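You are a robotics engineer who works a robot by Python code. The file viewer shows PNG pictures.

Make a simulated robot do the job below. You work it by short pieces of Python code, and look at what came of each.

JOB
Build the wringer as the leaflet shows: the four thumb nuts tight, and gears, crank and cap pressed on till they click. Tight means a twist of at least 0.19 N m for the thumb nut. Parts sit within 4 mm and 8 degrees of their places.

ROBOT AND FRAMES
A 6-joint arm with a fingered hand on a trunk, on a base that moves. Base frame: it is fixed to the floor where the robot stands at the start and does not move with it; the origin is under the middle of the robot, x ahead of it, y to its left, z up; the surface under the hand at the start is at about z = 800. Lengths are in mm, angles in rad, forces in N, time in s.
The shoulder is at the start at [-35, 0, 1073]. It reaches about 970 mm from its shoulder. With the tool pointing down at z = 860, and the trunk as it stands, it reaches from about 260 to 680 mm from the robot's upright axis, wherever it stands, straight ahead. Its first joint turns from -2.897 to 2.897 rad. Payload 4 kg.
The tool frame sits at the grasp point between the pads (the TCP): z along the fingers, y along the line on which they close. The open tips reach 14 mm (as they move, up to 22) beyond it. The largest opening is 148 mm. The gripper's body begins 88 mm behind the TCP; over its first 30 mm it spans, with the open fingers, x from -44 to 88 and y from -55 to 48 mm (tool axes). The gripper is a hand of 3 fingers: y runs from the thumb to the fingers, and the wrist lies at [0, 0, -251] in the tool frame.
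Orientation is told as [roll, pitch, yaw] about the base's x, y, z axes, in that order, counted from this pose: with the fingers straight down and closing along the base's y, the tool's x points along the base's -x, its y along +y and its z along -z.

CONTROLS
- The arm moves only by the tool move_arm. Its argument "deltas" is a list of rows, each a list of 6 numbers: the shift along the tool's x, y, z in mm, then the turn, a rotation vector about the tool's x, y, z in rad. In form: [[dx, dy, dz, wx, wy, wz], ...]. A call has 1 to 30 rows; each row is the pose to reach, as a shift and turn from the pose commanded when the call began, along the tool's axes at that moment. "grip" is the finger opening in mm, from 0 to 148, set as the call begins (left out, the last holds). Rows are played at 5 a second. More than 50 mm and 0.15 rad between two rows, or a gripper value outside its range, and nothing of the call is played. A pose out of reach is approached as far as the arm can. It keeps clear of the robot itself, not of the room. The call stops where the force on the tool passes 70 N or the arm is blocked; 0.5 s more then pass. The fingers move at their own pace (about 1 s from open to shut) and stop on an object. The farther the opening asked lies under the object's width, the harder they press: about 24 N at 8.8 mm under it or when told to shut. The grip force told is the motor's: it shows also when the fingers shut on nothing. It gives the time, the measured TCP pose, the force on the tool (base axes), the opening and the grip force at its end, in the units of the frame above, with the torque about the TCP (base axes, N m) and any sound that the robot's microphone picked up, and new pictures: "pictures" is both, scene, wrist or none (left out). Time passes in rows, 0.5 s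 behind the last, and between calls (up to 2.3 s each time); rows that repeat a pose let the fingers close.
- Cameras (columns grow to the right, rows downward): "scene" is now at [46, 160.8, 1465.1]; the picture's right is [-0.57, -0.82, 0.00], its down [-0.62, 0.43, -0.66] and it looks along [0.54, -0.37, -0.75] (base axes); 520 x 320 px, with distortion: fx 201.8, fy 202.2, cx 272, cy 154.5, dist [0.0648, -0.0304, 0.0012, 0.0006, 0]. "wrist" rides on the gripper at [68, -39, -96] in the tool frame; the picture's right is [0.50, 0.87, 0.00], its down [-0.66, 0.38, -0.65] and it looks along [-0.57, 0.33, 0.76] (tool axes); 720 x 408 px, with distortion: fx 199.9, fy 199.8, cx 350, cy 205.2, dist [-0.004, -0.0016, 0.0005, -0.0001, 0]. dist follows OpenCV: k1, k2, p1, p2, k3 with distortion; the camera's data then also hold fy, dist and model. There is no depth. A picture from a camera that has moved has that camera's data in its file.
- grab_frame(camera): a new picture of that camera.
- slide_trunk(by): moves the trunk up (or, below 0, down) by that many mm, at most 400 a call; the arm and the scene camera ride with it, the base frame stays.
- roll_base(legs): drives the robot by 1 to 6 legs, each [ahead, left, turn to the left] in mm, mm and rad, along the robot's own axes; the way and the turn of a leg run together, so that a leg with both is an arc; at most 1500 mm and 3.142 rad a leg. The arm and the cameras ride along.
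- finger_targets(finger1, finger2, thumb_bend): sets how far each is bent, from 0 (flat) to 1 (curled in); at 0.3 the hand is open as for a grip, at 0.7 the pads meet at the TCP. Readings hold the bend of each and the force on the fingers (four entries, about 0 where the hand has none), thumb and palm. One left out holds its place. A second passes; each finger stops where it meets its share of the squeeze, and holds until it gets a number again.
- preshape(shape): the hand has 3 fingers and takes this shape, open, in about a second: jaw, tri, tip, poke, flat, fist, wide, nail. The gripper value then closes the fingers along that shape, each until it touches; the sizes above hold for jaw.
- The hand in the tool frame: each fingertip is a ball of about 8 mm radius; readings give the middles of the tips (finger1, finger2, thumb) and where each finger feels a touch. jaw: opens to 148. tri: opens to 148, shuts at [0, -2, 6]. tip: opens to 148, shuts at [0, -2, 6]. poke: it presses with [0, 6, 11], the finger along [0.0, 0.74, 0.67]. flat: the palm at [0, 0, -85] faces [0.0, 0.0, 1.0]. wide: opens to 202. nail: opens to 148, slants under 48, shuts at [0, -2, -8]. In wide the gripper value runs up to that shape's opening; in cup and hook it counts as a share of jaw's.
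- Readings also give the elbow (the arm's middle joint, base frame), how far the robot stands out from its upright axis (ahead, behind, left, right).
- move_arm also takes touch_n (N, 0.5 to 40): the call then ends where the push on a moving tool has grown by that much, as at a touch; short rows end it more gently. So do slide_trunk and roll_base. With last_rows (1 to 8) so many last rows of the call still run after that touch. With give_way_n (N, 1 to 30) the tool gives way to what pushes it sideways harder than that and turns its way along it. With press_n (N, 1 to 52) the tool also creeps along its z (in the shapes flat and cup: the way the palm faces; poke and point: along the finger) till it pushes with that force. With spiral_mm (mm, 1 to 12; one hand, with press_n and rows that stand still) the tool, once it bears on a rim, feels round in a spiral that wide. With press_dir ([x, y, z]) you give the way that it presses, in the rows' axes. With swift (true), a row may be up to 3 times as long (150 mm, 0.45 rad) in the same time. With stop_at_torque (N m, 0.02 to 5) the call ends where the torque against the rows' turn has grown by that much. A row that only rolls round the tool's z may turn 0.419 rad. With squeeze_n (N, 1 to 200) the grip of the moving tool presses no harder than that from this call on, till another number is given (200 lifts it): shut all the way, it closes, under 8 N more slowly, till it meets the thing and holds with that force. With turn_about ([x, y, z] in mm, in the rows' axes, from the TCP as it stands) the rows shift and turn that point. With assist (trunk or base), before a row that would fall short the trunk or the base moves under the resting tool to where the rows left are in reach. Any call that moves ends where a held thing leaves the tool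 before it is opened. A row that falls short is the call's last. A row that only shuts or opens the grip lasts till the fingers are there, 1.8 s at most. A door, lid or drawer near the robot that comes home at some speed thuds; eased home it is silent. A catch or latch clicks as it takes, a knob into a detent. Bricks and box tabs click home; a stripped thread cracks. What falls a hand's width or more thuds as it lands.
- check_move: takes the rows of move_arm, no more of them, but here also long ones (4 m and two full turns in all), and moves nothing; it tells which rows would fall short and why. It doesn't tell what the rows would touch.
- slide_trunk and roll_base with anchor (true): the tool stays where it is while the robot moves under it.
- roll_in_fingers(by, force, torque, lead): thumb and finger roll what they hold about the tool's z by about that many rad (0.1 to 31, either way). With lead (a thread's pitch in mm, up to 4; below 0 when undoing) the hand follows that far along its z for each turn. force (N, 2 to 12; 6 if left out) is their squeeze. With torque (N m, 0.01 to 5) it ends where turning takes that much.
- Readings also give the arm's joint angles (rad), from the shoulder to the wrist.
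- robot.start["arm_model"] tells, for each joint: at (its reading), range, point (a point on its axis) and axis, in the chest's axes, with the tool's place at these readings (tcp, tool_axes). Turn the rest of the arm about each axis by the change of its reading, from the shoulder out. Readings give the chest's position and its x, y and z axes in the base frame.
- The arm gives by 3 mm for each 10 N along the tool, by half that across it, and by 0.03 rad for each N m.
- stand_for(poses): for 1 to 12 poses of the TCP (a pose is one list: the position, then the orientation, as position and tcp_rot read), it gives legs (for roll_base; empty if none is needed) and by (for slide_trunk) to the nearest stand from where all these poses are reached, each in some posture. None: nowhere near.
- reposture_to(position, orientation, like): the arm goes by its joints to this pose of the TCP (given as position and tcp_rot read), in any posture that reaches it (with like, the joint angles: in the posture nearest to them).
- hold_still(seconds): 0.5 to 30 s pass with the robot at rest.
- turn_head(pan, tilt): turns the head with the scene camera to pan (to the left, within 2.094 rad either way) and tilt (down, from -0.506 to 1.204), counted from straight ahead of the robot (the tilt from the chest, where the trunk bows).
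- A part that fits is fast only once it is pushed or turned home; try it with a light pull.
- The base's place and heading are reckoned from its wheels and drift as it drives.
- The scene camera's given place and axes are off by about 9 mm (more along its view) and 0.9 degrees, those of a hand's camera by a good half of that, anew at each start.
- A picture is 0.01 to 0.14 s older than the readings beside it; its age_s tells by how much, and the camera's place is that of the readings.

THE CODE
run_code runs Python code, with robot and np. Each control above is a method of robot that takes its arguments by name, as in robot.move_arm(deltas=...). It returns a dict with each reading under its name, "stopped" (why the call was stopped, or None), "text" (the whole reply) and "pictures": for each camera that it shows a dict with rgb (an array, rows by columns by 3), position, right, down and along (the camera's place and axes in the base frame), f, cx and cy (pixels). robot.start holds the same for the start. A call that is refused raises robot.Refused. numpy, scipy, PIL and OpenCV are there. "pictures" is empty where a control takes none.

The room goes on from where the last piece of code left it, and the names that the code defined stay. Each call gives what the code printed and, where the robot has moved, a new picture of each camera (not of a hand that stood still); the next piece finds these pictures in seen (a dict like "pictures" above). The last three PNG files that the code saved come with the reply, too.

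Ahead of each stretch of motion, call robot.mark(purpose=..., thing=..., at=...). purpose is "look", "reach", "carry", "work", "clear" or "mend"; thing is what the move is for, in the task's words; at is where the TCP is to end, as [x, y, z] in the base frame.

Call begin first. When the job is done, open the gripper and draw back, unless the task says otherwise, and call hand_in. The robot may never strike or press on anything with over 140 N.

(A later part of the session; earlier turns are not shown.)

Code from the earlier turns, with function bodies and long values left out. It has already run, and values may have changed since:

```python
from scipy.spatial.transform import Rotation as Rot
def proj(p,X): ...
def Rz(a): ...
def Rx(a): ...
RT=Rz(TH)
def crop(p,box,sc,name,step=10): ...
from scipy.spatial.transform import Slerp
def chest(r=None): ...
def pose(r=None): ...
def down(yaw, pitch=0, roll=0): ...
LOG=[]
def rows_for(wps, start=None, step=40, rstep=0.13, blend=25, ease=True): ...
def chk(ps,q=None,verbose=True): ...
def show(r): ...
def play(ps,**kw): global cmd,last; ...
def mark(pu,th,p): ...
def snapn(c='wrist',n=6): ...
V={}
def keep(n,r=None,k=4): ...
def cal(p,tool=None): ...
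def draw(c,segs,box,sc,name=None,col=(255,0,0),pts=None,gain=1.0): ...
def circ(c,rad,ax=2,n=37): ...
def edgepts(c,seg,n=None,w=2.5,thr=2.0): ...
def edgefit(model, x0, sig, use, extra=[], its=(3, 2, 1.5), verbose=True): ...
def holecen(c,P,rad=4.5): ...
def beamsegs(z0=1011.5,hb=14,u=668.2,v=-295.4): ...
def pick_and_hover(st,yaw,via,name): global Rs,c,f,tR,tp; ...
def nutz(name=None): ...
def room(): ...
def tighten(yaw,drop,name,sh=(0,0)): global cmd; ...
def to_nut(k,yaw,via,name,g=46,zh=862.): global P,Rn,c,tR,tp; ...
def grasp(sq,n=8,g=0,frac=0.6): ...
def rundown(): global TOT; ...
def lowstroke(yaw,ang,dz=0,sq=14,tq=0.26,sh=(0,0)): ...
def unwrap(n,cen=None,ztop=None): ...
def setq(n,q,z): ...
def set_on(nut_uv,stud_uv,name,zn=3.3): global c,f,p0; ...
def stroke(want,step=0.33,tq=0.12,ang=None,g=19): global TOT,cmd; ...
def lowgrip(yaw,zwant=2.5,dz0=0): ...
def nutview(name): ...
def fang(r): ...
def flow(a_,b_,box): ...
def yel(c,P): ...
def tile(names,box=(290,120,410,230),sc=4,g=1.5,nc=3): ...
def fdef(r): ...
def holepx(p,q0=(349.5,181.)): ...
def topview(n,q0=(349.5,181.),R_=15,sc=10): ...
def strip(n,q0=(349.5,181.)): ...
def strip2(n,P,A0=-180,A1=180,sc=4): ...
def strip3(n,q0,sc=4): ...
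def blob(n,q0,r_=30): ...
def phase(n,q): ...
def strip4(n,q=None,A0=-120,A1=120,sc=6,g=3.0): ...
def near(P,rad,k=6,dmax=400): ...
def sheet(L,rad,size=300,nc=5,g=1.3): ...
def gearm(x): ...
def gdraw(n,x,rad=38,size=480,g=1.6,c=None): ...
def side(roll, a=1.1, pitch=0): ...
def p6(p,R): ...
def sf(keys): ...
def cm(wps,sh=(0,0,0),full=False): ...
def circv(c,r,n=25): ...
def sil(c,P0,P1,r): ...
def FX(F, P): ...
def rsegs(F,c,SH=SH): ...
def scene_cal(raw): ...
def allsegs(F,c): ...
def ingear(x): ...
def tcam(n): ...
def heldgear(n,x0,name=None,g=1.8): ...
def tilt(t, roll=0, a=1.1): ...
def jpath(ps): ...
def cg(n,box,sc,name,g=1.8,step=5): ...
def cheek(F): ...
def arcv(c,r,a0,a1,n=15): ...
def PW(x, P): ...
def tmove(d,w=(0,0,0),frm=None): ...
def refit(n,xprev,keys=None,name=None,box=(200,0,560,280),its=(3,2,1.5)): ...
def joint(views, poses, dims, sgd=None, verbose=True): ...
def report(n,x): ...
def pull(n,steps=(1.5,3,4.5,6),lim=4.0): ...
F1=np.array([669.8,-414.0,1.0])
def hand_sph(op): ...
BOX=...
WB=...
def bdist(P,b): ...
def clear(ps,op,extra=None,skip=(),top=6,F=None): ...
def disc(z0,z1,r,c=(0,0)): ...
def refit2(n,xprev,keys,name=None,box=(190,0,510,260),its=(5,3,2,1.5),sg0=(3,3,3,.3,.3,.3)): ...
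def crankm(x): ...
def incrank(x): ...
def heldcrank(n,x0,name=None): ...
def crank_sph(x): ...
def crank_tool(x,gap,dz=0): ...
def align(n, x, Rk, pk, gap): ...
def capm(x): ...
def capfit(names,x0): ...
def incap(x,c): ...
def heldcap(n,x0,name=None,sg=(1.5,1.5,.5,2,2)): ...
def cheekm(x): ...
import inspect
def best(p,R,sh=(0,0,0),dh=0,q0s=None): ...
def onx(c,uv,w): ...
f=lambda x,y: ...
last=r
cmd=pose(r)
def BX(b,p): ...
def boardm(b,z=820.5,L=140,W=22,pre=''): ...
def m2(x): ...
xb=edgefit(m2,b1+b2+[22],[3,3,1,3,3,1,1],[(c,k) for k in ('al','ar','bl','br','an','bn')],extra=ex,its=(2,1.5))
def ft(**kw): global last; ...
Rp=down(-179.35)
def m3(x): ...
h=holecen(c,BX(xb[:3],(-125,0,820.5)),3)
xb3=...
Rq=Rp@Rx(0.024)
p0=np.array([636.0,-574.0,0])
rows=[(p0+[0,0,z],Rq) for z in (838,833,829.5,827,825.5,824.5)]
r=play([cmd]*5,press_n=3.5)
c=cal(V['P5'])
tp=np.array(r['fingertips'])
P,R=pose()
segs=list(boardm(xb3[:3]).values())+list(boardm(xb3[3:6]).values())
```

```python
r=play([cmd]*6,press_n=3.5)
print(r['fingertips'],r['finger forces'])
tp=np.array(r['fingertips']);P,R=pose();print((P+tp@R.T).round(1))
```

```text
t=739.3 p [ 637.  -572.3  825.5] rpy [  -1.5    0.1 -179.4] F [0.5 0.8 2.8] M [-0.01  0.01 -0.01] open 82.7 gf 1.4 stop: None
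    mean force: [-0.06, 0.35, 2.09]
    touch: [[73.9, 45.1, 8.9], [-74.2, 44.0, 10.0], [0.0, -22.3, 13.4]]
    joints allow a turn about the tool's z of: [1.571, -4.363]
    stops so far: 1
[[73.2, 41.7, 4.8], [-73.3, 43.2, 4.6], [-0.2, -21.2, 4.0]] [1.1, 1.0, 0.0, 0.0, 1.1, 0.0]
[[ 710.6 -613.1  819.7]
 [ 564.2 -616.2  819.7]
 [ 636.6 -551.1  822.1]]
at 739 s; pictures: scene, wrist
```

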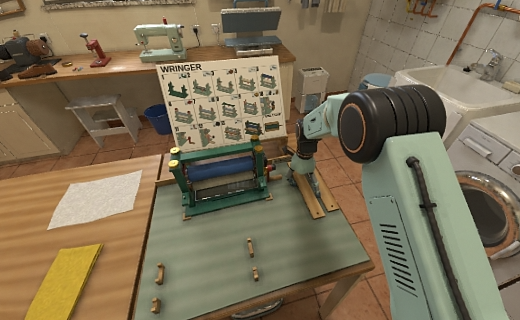

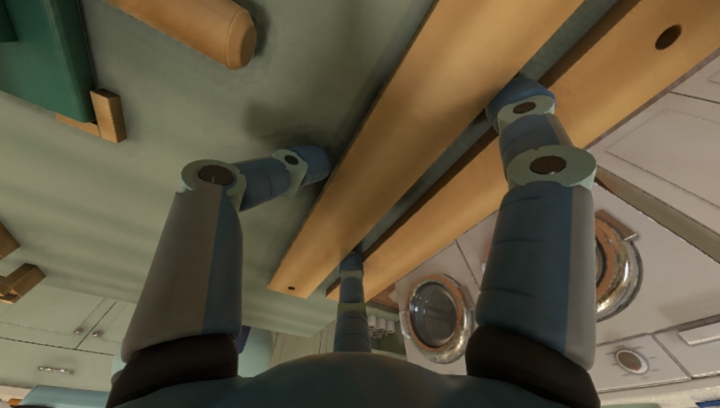

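```python
r=ft(thumb_bend=0.73)
keep('P6',k=4)
crop(V['P6'],(230,40,600,320),3,'a.png');
```

```text
t=740.2 p [ 636.4 -570.7  828.7] rpy [  -1.9    0.1 -179.4] F [-0.1  4.  10.1] M [0.27 0.02 0.  ] open 79.4 gf 4.6 stop: None
    mean force: [-1.37, 2.48, 8.19]
    touch: [-, -, [-0.7, -20.3, 16.9]]
    stops so far: 1
   tips [[73.2, 41.7, 4.8], [-74.2, 43.1, 4.4], [0.2, -19.0, 7.7]] ff [0.0, 0.0, 0.1, 0.1, 10.1, 0.0] [0.28, 0.27, 0.66]
P6 cam in tool [ 68.5 -38.7 -95.2] tips [[73.2, 41.7, 4.8], [-74.2, 43.1, 4.4], [0.2, -19.0, 7.7]] [0.28, 0.27, 0.66]
at 740 s; pictures: scene, wrist, a.png
```

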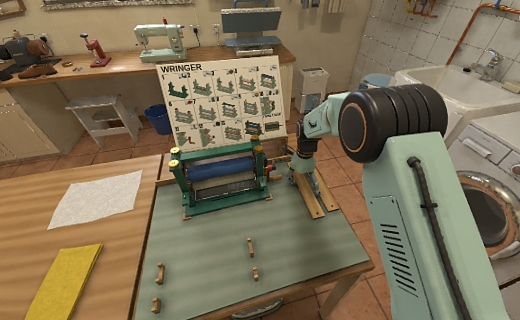

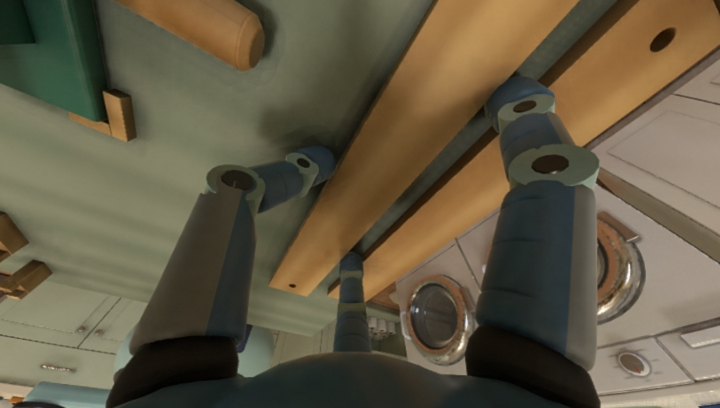

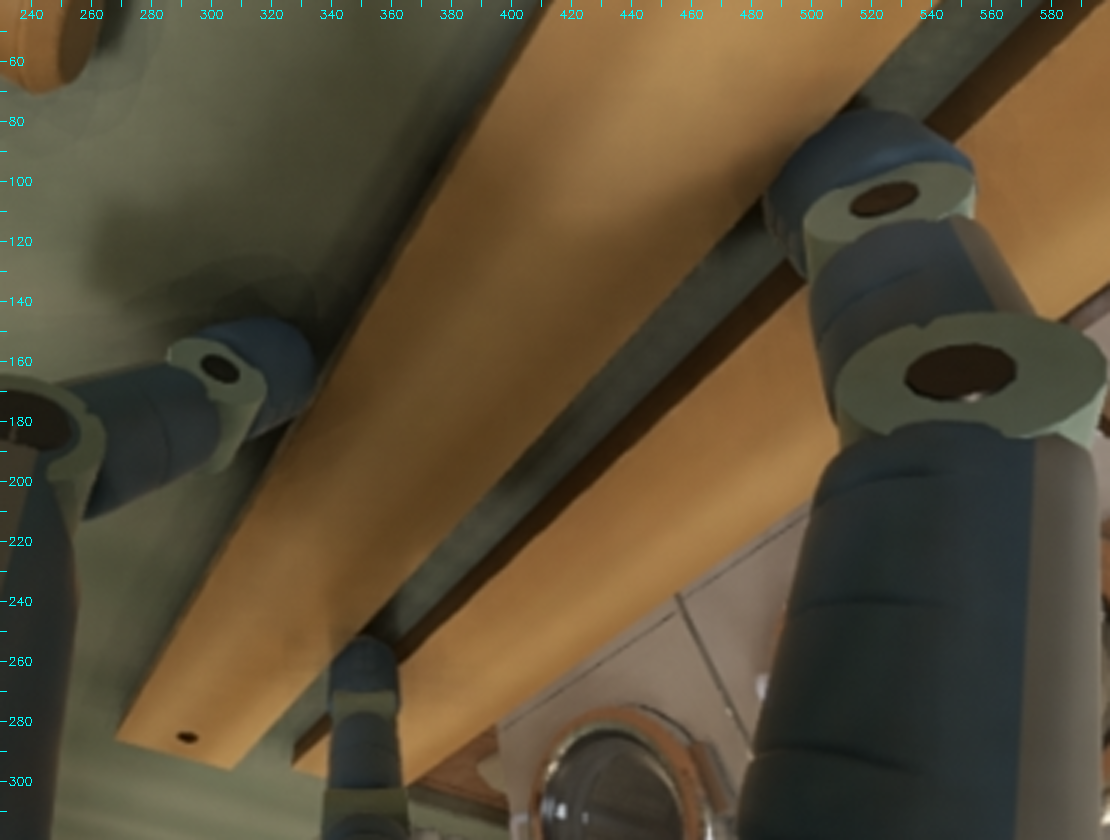

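```python
def pivot(P,pt,w,d=(0,0,0)):
    p,R=P;R2=R@Rot.from_rotvec(w).as_matrix();pt=np.array(pt,float)
    return (p+R@pt-R2@pt+np.array(d,float),R2)
c0=cmd
rows=[pivot(c0,(0,42,5),(np.radians(a),0,0),(0,0,dz)) for a,dz in ((1.5,0.1),(3,0.3),(4.2,0.5),(4.2,0.5))]
r=play(rows)
print(r['fingertips'],r['finger forces'],r['bend'])
tp=np.array(r['fingertips']);P,R=pose();print((P+tp@R.T).round(1))
keep('P7',k=4)
crop(V['P7'],(230,40,600,320),3,'a.png');
```

```text
t=741.5 p [ 635.6 -573.3  828. ] rpy [  -5.6   -0.1 -179.3] F [0.4 1.8 1.6] M [ 0.02 -0.04 -0.04] open 78.1 gf 3.0 stop: None
    touch: [[73.1, 36.6, 5.9], [-72.3, 38.1, 7.7], [0.1, -12.7, 11.8]]
    joints allow a turn about the tool's z of: [1.571, -4.189]
    stops so far: 1
[[72.9, 42.2, 3.9], [-71.9, 41.6, 4.5], [-0.1, -13.8, 9.0]] [1.0, 0.6, 0.1, 0.0, 3.4, 0.0] [0.28, 0.29, 0.69]
[[ 709.  -614.   819.9]
 [ 564.2 -615.2  819.6]
 [ 635.3 -558.7  820.4]]
P7 cam in tool [ 68.4 -38.5 -95.6] tips [[72.9, 42.2, 3.9], [-71.9, 41.6, 4.5], [-0.1, -13.8, 9.0]] [0.28, 0.29, 0.69]
at 741 s; pictures: scene, wrist, a.png
```

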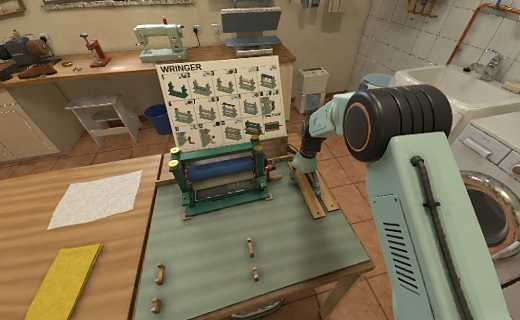

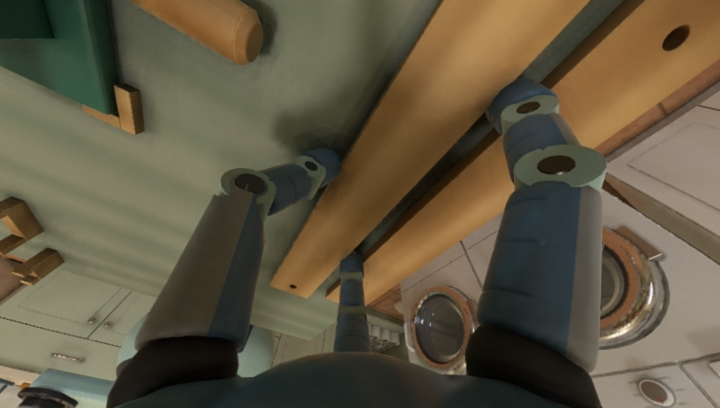

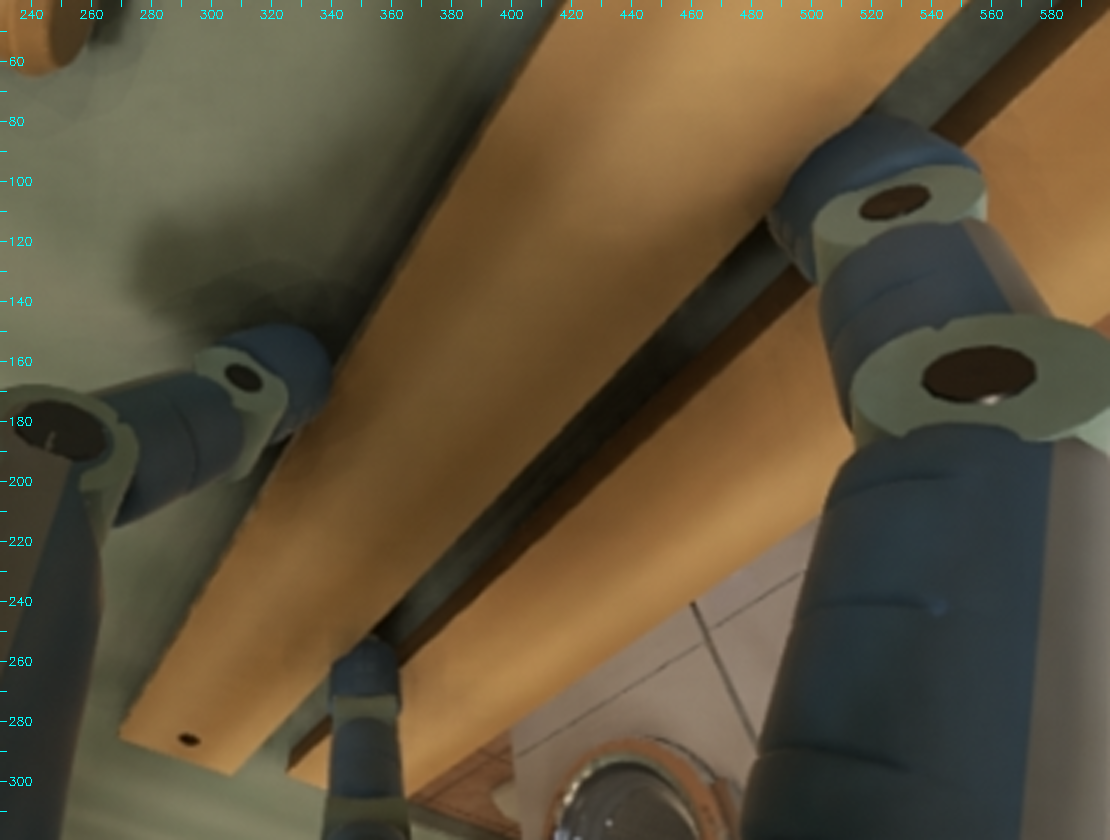

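```python
r=ft(thumb_bend=0.78)
c0=cmd
mark('carry','board',(590,-268,960))
r=play([(c0[0]+[0,0,z],c0[1]) for z in (2,6,13,22,30)])
print(r['fingertips'],r['finger forces'],r['bend'])
keep('P8',k=6)
crop(V['P8'],(230,0,600,320),3,'a.png');
```

```text
t=742.4 p [ 635.7 -573.8  827.5] rpy [  -5.4    0.  -179.4] F [0.6 0.5 0.7] M [-0.06 -0.06 -0.1 ] open 76.4 gf 15.0 stop: None
    mean force: [-0.23, 0.63, 1.68]
    touch: [[72.3, 41.2, 2.6], [-75.4, 41.0, 1.7], [0.5, -3.8, 6.0]]
    stops so far: 1
   tips [[72.6, 46.5, 4.3], [-76.3, 46.3, 3.3], [0.3, -7.9, 6.1]] ff [8.5, 6.5, 0.0, 0.0, 14.3, 0.1] [0.26, 0.24, 0.7]
t=743.9 p [ 637.2 -573.5  856.8] rpy [  -5.6   -0.1 -179.3] F [-0.2 -0.3 -0.4] M [ 0.03 -0.03 -0.02] open 76.4 gf 14.7 stop: None
    touch: [[73.2, 39.6, 1.5], [-75.3, 40.5, 2.6], [-0.5, -3.0, 6.5]]
    joints allow a turn about the tool's z of: [1.571, -4.363]
    stops so far: 1
[[72.6, 46.5, 4.3], [-75.5, 47.2, 3.0], [0.3, -7.9, 6.1]] [8.0, 6.7, 0.0, 0.0, 14.6, 0.0] [0.26, 0.24, 0.7]
P8 cam in tool [ 67.1 -37.4 -96.6] tips [[72.6, 46.5, 4.3], [-75.5, 47.2, 3.0], [0.3, -7.9, 6.1]] [0.26, 0.24, 0.7]
at 744 s; pictures: scene, wrist, a.png
```

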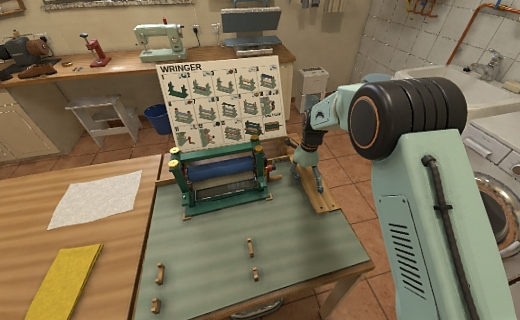

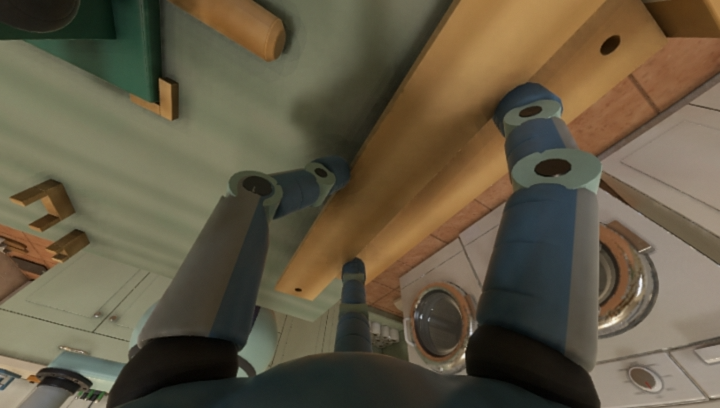

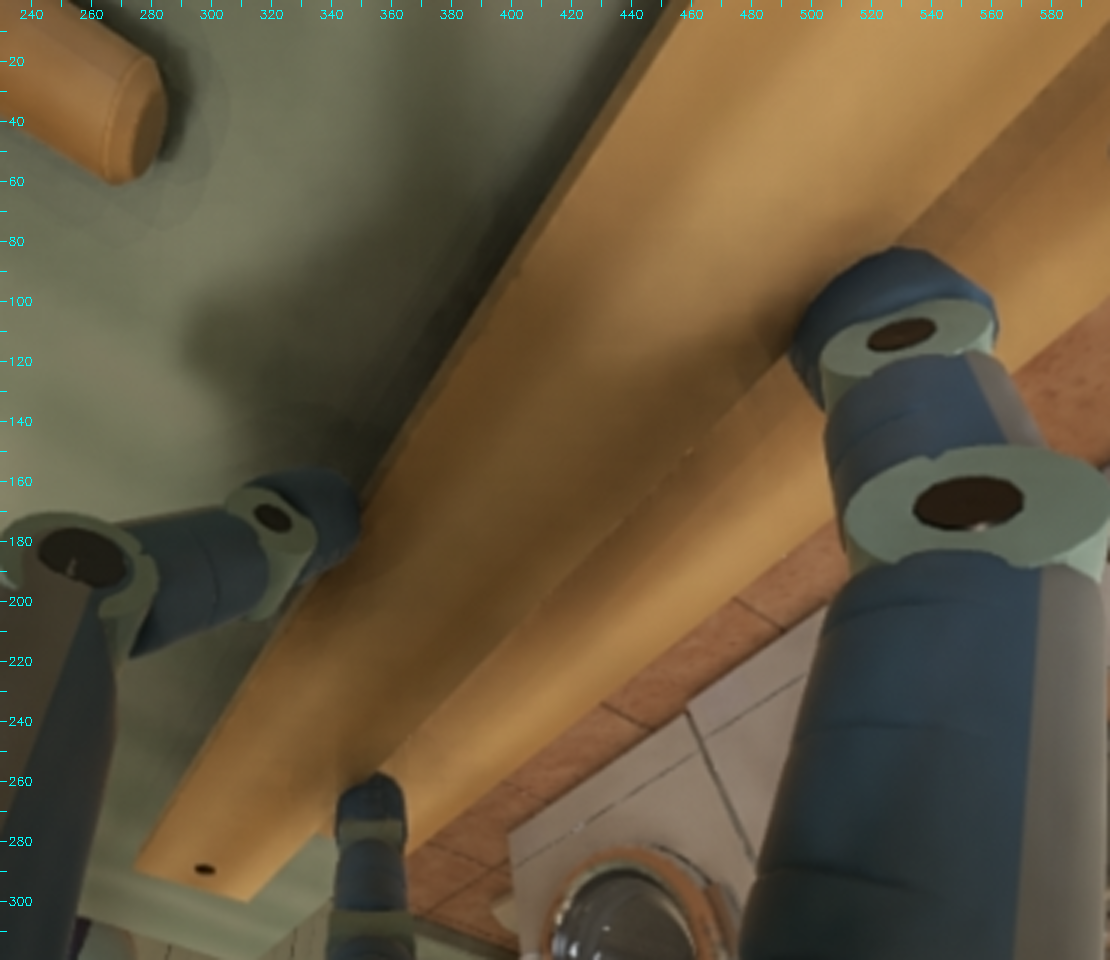

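```python
TH=9.0
def HB(x):  # board pose in the tool: top centre, rotvec (deg); board z = tool z (down)
    return np.array(x[:3],float),Rot.from_rotvec(np.radians(x[3:6])).as_matrix()
def heldb(x,rng=None):
    p,R=HB(x);f=lambda *a:p+R@np.array(a,float)
    m={'l1':[f(-130,-22,0),f(-25,-22,0)],'l2':[f(40,-22,0),f(105,-22,0)],'lb':[f(60,-22,TH),f(105,-22,TH)],
       'r1':[f(-135,22,0),f(-95,22,0)],'r2':[f(-30,22,0),f(70,22,0)],'r3':[f(108,22,0),f(128,22,0)],'n':[f(-140,-18,0),f(-140,18,0)],'H':f(-125,0,0),
       'HA':np.array([f(125+3.8*np.cos(t),3.8*np.sin(t),0) for t in np.linspace(0,2*np.pi,37)])}
    return m
def fitheld(n,x0,keys=('l1','l2','lb','r1','r2','r3','n'),sig=(3,2,1.5,3,1,1),show_=True):
    t=tcam(n);h=holecen(t,heldb(x0)['H'],3)
    x=edgefit(heldb,x0,sig,[(t,k) for k in keys],extra=[(t,'H',*h)],its=(4,2.5,1.5,1.5))
    if show_: draw(t,[v for k,v in heldb(x).items() if k!='H'],(250,0,620,320),3,'a.png',gain=1.2)
    return x
XH=fitheld('P8',[-21,19,3.5,-5,0,0])
```

```text
x [-6.77 17.14  1.53 -2.09 -1.52  0.91] 
sd [1.33 0.14 0.29 0.34 0.15 0.09]
{'H': (2, -1.32, 0.65), 'l1': (24, -0.31, 0.56), 'l2': (30, 0.31, 0.51), 'lb': (30, -0.04, 0.25), 'r1': (9, 0.13, 0.03), 'r2': (40, -0.04, 0.37), 'r3': (21, -0.0, 0.1), 'n': (13, -0.04, 0.13)}
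at 744 s; pictures: a.png
```

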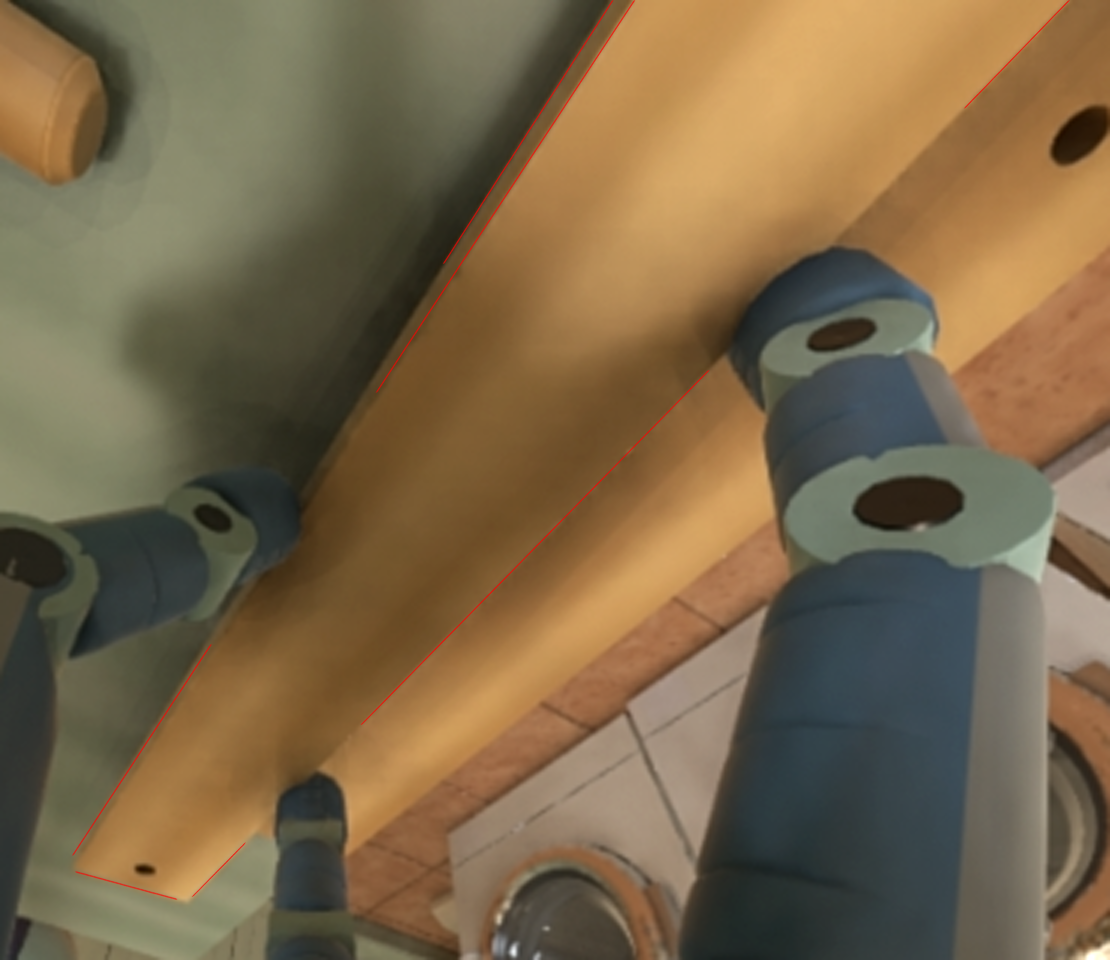

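```python
def heldb(x):
    p,R=HB(x);f=lambda *a:p+R@np.array(a,float)
    m={'l1':[f(-130,-22,TH),f(-30,-22,TH)],'l2':[f(85,-22,0),f(120,-22,0)],'lb':[f(45,-22,TH),f(120,-22,TH)],
       'r1':[f(-136,22,0),f(-105,22,0)],'r2':[f(-10,22,0),f(75,22,0)],'r3':[f(112,22,0),f(135,22,0)],'n':[f(-140,-18,0),f(-140,18,0)],'H':f(-125,0,0),
       'HA':np.array([f(125+3.8*np.cos(t),3.8*np.sin(t),0) for t in np.linspace(0,2*np.pi,37)])}
    return m
XH=fitheld('P8',[-20,18,3,-4,0,0],sig=(3,2,1.5,3,1,1))
t=tcam('P8');print(proj(t,heldb(XH)['HA']).mean(0))
draw(t,[v for k,v in heldb(XH).items() if k!='H'],(400,0,480,60),12,'b.png',gain=1.4);
draw(t,[v for k,v in heldb(XH).items() if k!='H'],(265,235,355,305),12,'c.png',gain=1.2);
```

```text
x [-19.27  18.68   3.55  -2.13  -0.02  -0.18] 
sd [0.98 0.1  0.24 0.32 0.12 0.06]
{'H': (2, 0.2, 0.2), 'l1': (25, 0.03, 0.2), 'l2': (23, 0.05, 0.04), 'lb': (32, -0.04, 0.04), 'r1': (6, 0.15, 0.03), 'r2': (40, 0.02, 0.37), 'r3': (30, -0.02, 0.09), 'n': (13, -0.04, 0.2)}
[552.891 -25.123]
at 744 s; pictures: a.png, b.png, c.png
```

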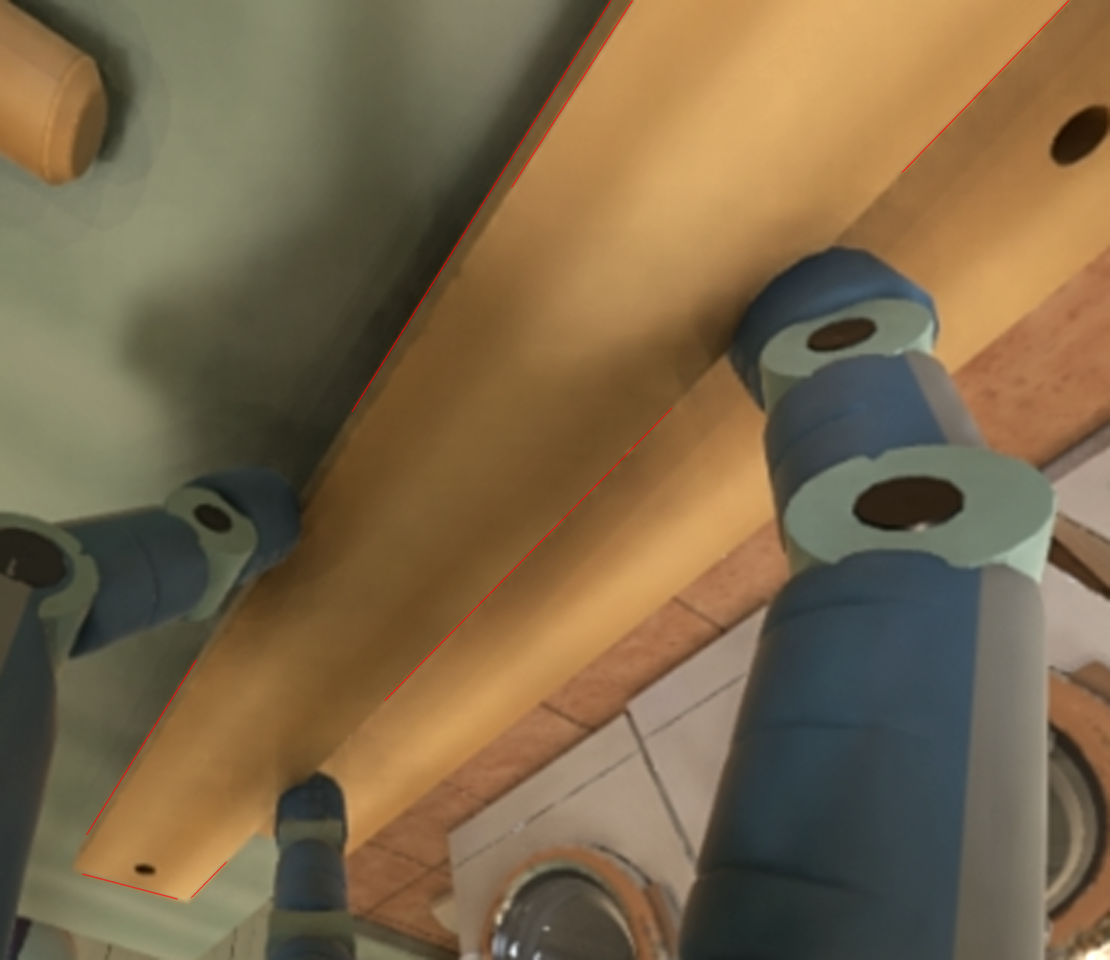

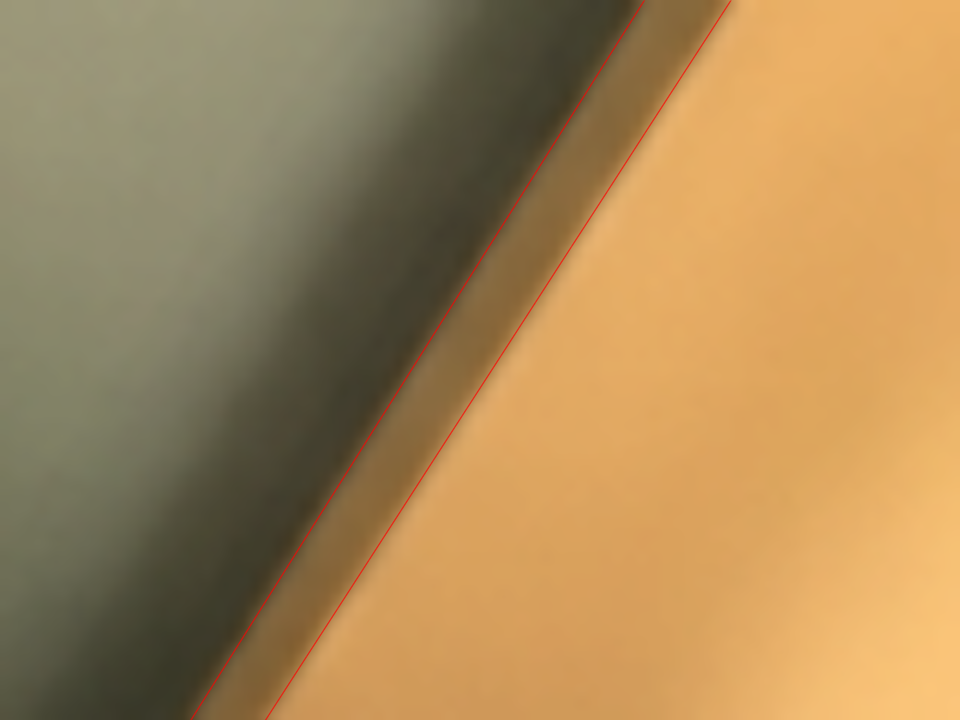

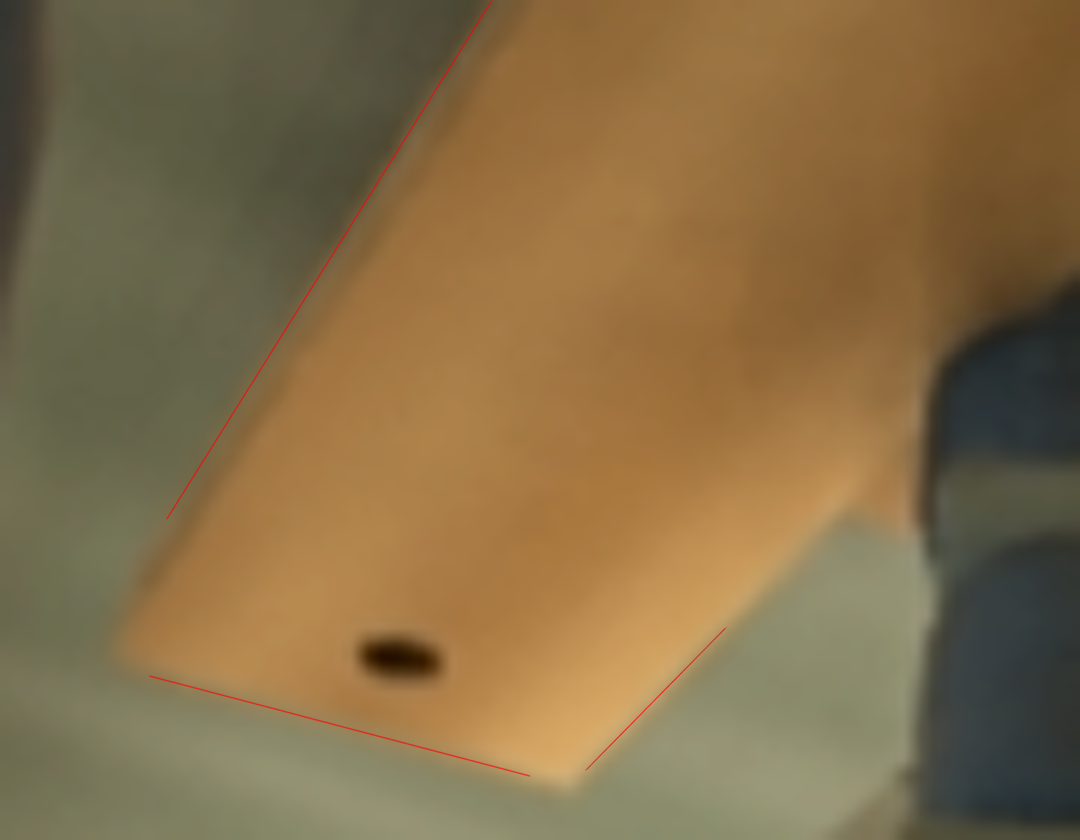

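```python
def tb(Pb,Rb,x=None):
    p,R=HB(XH if x is None else x);Rt=Rb@R.T;return (np.array(Pb,float)-Rt@p,Rt)
def bsph(x=None):
    p,R=HB(XH if x is None else x)
    return np.array([np.r_[p+R@np.array([a,b,4.5]),4.5] for a in np.linspace(-135.5,135.5,19) for b in (-17.5,0,17.5)])
def chain(r_):
    rs=[8,14,30.5,42,55.7,67.7,82,95];Dr=np.interp(r_,rs,[21,26,39.4,48,58,68.1,77.4,86]);Dz=np.interp(r_,rs,[-14,-15,-16.1,-16.5,-17.4,-17.8,-17.5,-19])
    Pr=np.interp(r_,rs,[43.5,48,57.4,62.6,67.2,68.8,65.6,66]);Pz=np.interp(r_,rs,[-39.5,-40,-44.1,-46.2,-49.5,-51.1,-48.4,-48.5])
    return np.array([[r_,6],[Dr,Dz],[Pr,Pz],[40,-80]])
_body=hand_sph(18)[27:]
def hs2(tips):
    o=[]
    for tip,ang in zip(tips,(30,150,-90)):
        tip=np.array(tip,float);e=np.array([np.cos(np.radians(ang)),np.sin(np.radians(ang)),0]);r_=tip@e;lat=tip-r_*e;lat[2]=tip[2]-6
        ch=chain(r_);P=np.array([a*e+[0,0,b]+lat*w for (a,b),w in zip(ch,(1,.75,.42,0))]);rad=(8.3,9,9.5,11)
        for i in range(3):
            for s in np.linspace(0,1,7)[:-1]: o.append(np.r_[P[i]+s*(P[i+1]-P[i]),rad[i]+s*(rad[i+1]-rad[i])])
    return np.vstack([o,_body])
LEAF=[788,944]
def clr(ps,sph,F=None,top=6,skip=()):
    F=F or F1;best_={}
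    pp=[ps[0]]
    for a,b in zip(ps[:-1],ps[1:]):
        sl=Slerp([0,1],Rot.from_matrix([a[1],b[1]]))
        pp+=[(a[0]+s*(b[0]-a[0]),sl(s).as_matrix()) for s in (.25,.5,.75,1)]
    for i,(p,R) in enumerate(pp):
        W=p+sph[:,:3]@R.T;L=(W-[F[0],F[1],0])@Rz(np.radians(F[2]));d={}
        for k,b in BOX.items():
            if k=='rollers':
                dy=np.maximum(0,np.maximum(10-L[:,1],L[:,1]-240))
                d[k]=np.minimum(*[np.hypot(np.maximum(0,np.hypot(L[:,0],L[:,2]-z)-25),dy) for z in (899,949)])
            else: d[k]=np.linalg.norm(np.maximum(0,np.maximum(np.array(b[0::2])-L,L-np.array(b[1::2]))),axis=1)
        for k,b in WB.items():
            if k!='stand': d[k]=np.linalg.norm(np.maximum(0,np.maximum(np.array(b[0::2])-W,W-np.array(b[1::2]))),axis=1)
        e=np.array([192,261.]);e/=np.linalg.norm(e);q=W[:,[0,2]]-LEAF;s=np.clip(q@e,0,330)
        d['leaflet']=np.hypot(np.linalg.norm(q-s[:,None]*e,axis=1),np.maximum(0,np.maximum(-565-W[:,1],W[:,1]+140)))
        for k,v in d.items():
            v=v-sph[:,3];j=v.argmin()
            if k not in skip and (k not in best_ or v[j]<best_[k][0]): best_[k]=(v[j],i/4,sph[j,:3].round())
    print(['%s %.1f (row %.1f %s)'%(k,*v) for k,v in sorted(best_.items(),key=lambda a:a[1][0])[:top]])
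print(F1)
HS=hs2(last['fingertips'])
sh=np.array([19,85,0.])
hv=FX(F1,(-100,125,968))
wps=[tb((575,-590,915),down(-174)),tb((495,-520,960),down(-140)),tb((505,-420,968),down(-105)),tb(hv-sh,down(-89))]
ps=rows_for(wps,None,42,0.135,40)
chk(ps);clr(ps,np.vstack([HS,bsph()]),skip=('boards',))
clr([tb(hv-sh,down(-89)),tb(hv,down(-89))],np.vstack([HS,bsph()]))
for z in (935,924,919):
    clr([tb(FX(F1,(-66.4,125,z)),down(-89))]*2,HS,top=4)
print('back')
for z in (935,924,919):
    clr([tb(FX(F1,(66.4,125,z)),down(91))]*2,HS,top=4)
```

```text
[ 669.8 -414.     1. ]
rows 14 ik err 0.0 margins [2.51 1.46 0.66 2.73 1.   1.67] qend [-0.36  0.33  0.    1.67 -0.05  1.01  0.36]
['gearU 14.7 (row 4.2 [116.   1.   9.])', 'cheekR 15.1 (row 6.0 [116.  36.   7.])', 'gearL 19.8 (row 4.2 [116.   1.   9.])', 'pinFR 23.9 (row 5.5 [116.   1.   9.])', 'crank 24.5 (row 3.8 [116.   1.   9.])', 'shaftL 28.5 (row 3.5 [116.   1.   9.])']
['cheekL 31.2 (row 1.0 [73. 46.  4.])', 'plateL 36.2 (row 1.0 [ 66.  41. -24.])', 'cheekR 36.7 (row 0.5 [-76.  47.   3.])', 'pinFL 38.1 (row 1.0 [101.  36.   7.])', 'pinFR 38.1 (row 1.0 [-140.   37.    7.])', 'nutsL 40.1 (row 1.0 [ 64.  40. -29.])']
['rollers 6.1 (row 0.0 [-73.  45.  -9.])', 'cheekL 14.9 (row 0.2 [73. 46.  4.])', 'bar 19.4 (row 0.0 [   0.   28. -103.])', 'brL 24.5 (row 0.2 [73. 46.  4.])']
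['rollers 7.3 (row 0.0 [-71.  44. -17.])', 'cheekL 14.9 (row 0.2 [73. 46.  4.])', 'brL 17.9 (row 0.2 [73. 46.  4.])', 'bar 18.1 (row 0.0 [   0.   28. -103.])']
['rollers 7.9 (row 0.0 [-70.  43. -21.])', 'cheekL 14.9 (row 0.2 [73. 46.  4.])', 'brL 16.0 (row 0.2 [73. 46.  4.])', 'bar 18.1 (row 0.0 [   0.   28. -103.])']
back
['rollers 6.1 (row 0.0 [-73.  45.  -9.])', 'leaflet 6.5 (row 0.0 [  0. -44. -39.])', 'cheekR 14.9 (row 0.2 [73. 46.  4.])', 'bar 19.4 (row 0.0 [   0.   28. -103.])']
['leaflet -0.0 (row 0.0 [  0. -44. -39.])', 'rollers 7.3 (row 0.0 [-71.  44. -17.])', 'cheekR 14.9 (row 0.2 [73. 46.  4.])', 'brR 17.9 (row 0.2 [73. 46.  4.])']
['leaflet -3.0 (row 0.0 [  0. -44. -39.])', 'rollers 7.9 (row 0.0 [-70.  43. -21.])', 'cheekR 14.9 (row 0.2 [73. 46.  4.])', 'brR 16.0 (row 0.2 [73. 46.  4.])']
at 744 s; pictures: none, as the robot has not moved
```

```python
wps=[tb((565,-592,912),down(-175)),tb((480,-530,958),down(-141)),tb((490,-430,968),down(-106)),tb(hv-sh,down(-89))]
ps=rows_for(wps,None,42,0.135,40)
chk(ps);clr(ps,np.vstack([HS,bsph()]),skip=('boards',),top=3)
mark('carry','board',tb(FX(F1,(-66.4,125,919)),down(-89))[0])
r=play(ps)
print(r['fingertips'],r['finger forces'])
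if not r['stopped']:
    r=robot.roll_base(legs=[[18,85,0]]);last=r;LOG.append(r);cmd=pose(r);show(r)
    rb=r['robot x, y, heading'];print(RT.T@np.array([rb[0],rb[1],0]),rb[2],chest())
keep('P9',k=6);
```

```text
rows 14 ik err 0.0 margins [2.51 1.46 0.61 2.73 1.   1.67] qend [-0.36  0.33  0.    1.67 -0.05  1.01  0.36]
['pinFR 28.6 (row 5.5 [116.   1.   9.])', 'gearU 29.4 (row 4.2 [116.   1.   9.])', 'cheekR 31.2 (row 6.2 [116.  36.   7.])']
t=747.1 p [ 531.4 -357.3  971.6] rpy [ -2.3   0.1 -89. ] F [ 0.4 -0.3  0.2] M [-0.01  0.   -0.01] open 76.3 gf 14.3 stop: None
    touch: [[72.5, 40.0, 2.3], [-75.6, 41.3, 2.2], [0.6, -3.5, 6.0]]
    joints allow a turn about the tool's z of: [2.618, -3.316]
    stops so far: 1
[[72.6, 46.5, 4.3], [-75.5, 47.2, 3.0], [0.3, -7.9, 6.1]] [7.9, 6.7, 0.0, 0.0, 14.6, 0.1]
t=748.6 p [ 548.6 -275.3  971.1] rpy [ -2.1   0.2 -89.2] F [-0.1 -0.4 -1. ] M [0.02 0.01 0.01] open 76.3 gf 14.0 stop: None
    touch: [[72.9, 40.3, 2.1], [-76.1, 41.3, 1.8], [0.3, -2.9, 6.2]]
    stops so far: 1
[ 100.344 -435.884    0.   ] 0.293 (array([  37.225, -439.173, 1078.4  ]), array([[ 0.986,  0.008,  0.169],
       [-0.008,  1.   , -0.002],
       [-0.169,  0.   ,  0.986]]))
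P9 cam in tool [ 67.7 -40.4 -95.1] tips [[72.6, 46.5, 4.3], [-75.5, 47.2, 3.0], [0.3, -7.9, 6.1]] [0.26, 0.23, 0.7]
at 749 s; pictures: scene, wrist
```

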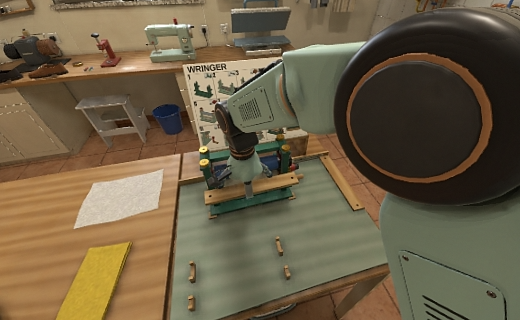

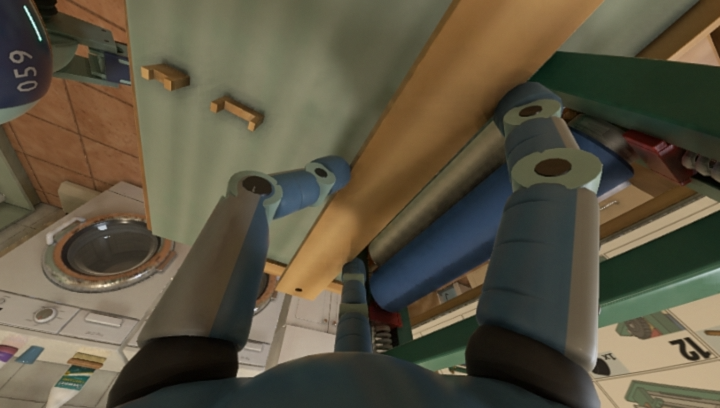

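```python
def framesegs(F):
    f=lambda *a:FX(F,a);S=[]
    for y0 in (0,250):
        for sx in (-1,1):
            for y in (-10,10):
                S+=[[f(40*sx,y0+y,823),f(40*sx,y0+y,1012)],[f(40*sx,y0+y,910),f(85*sx,y0+y,910)]]
            S+=[[f(85*sx,y0-10,910),f(85*sx,y0+10,910)],[f(66.4*sx,y0,910),f(66.4*sx,y0,923)],circ(f(66.4*sx,y0,923),3)]
    for x in (-15,15):
        for z in (1021,1031): S.append([f(x,15,z),f(x,235,z)])
    for x in (-68,68): S.append([f(x,-26.5,823),f(x,276.5,823)])
    for y in (-26.5,276.5): S.append([f(-68,y,823),f(68,y,823)])
    return S
c=cal(V['P9'])
draw(c,framesegs(F1),(200,0,720,408),3,'a.png',gain=1.4)
s=scene_cal(snapn('scene',6));V['S17']=s
draw(s,framesegs(F1),(190,130,320,230),10,'b.png',gain=1.2);
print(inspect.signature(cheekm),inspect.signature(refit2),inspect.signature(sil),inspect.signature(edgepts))
```

```text
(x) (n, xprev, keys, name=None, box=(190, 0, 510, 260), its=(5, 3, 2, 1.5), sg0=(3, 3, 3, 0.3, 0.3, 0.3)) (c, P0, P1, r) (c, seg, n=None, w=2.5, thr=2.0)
at 749 s; pictures: a.png, b.png
```

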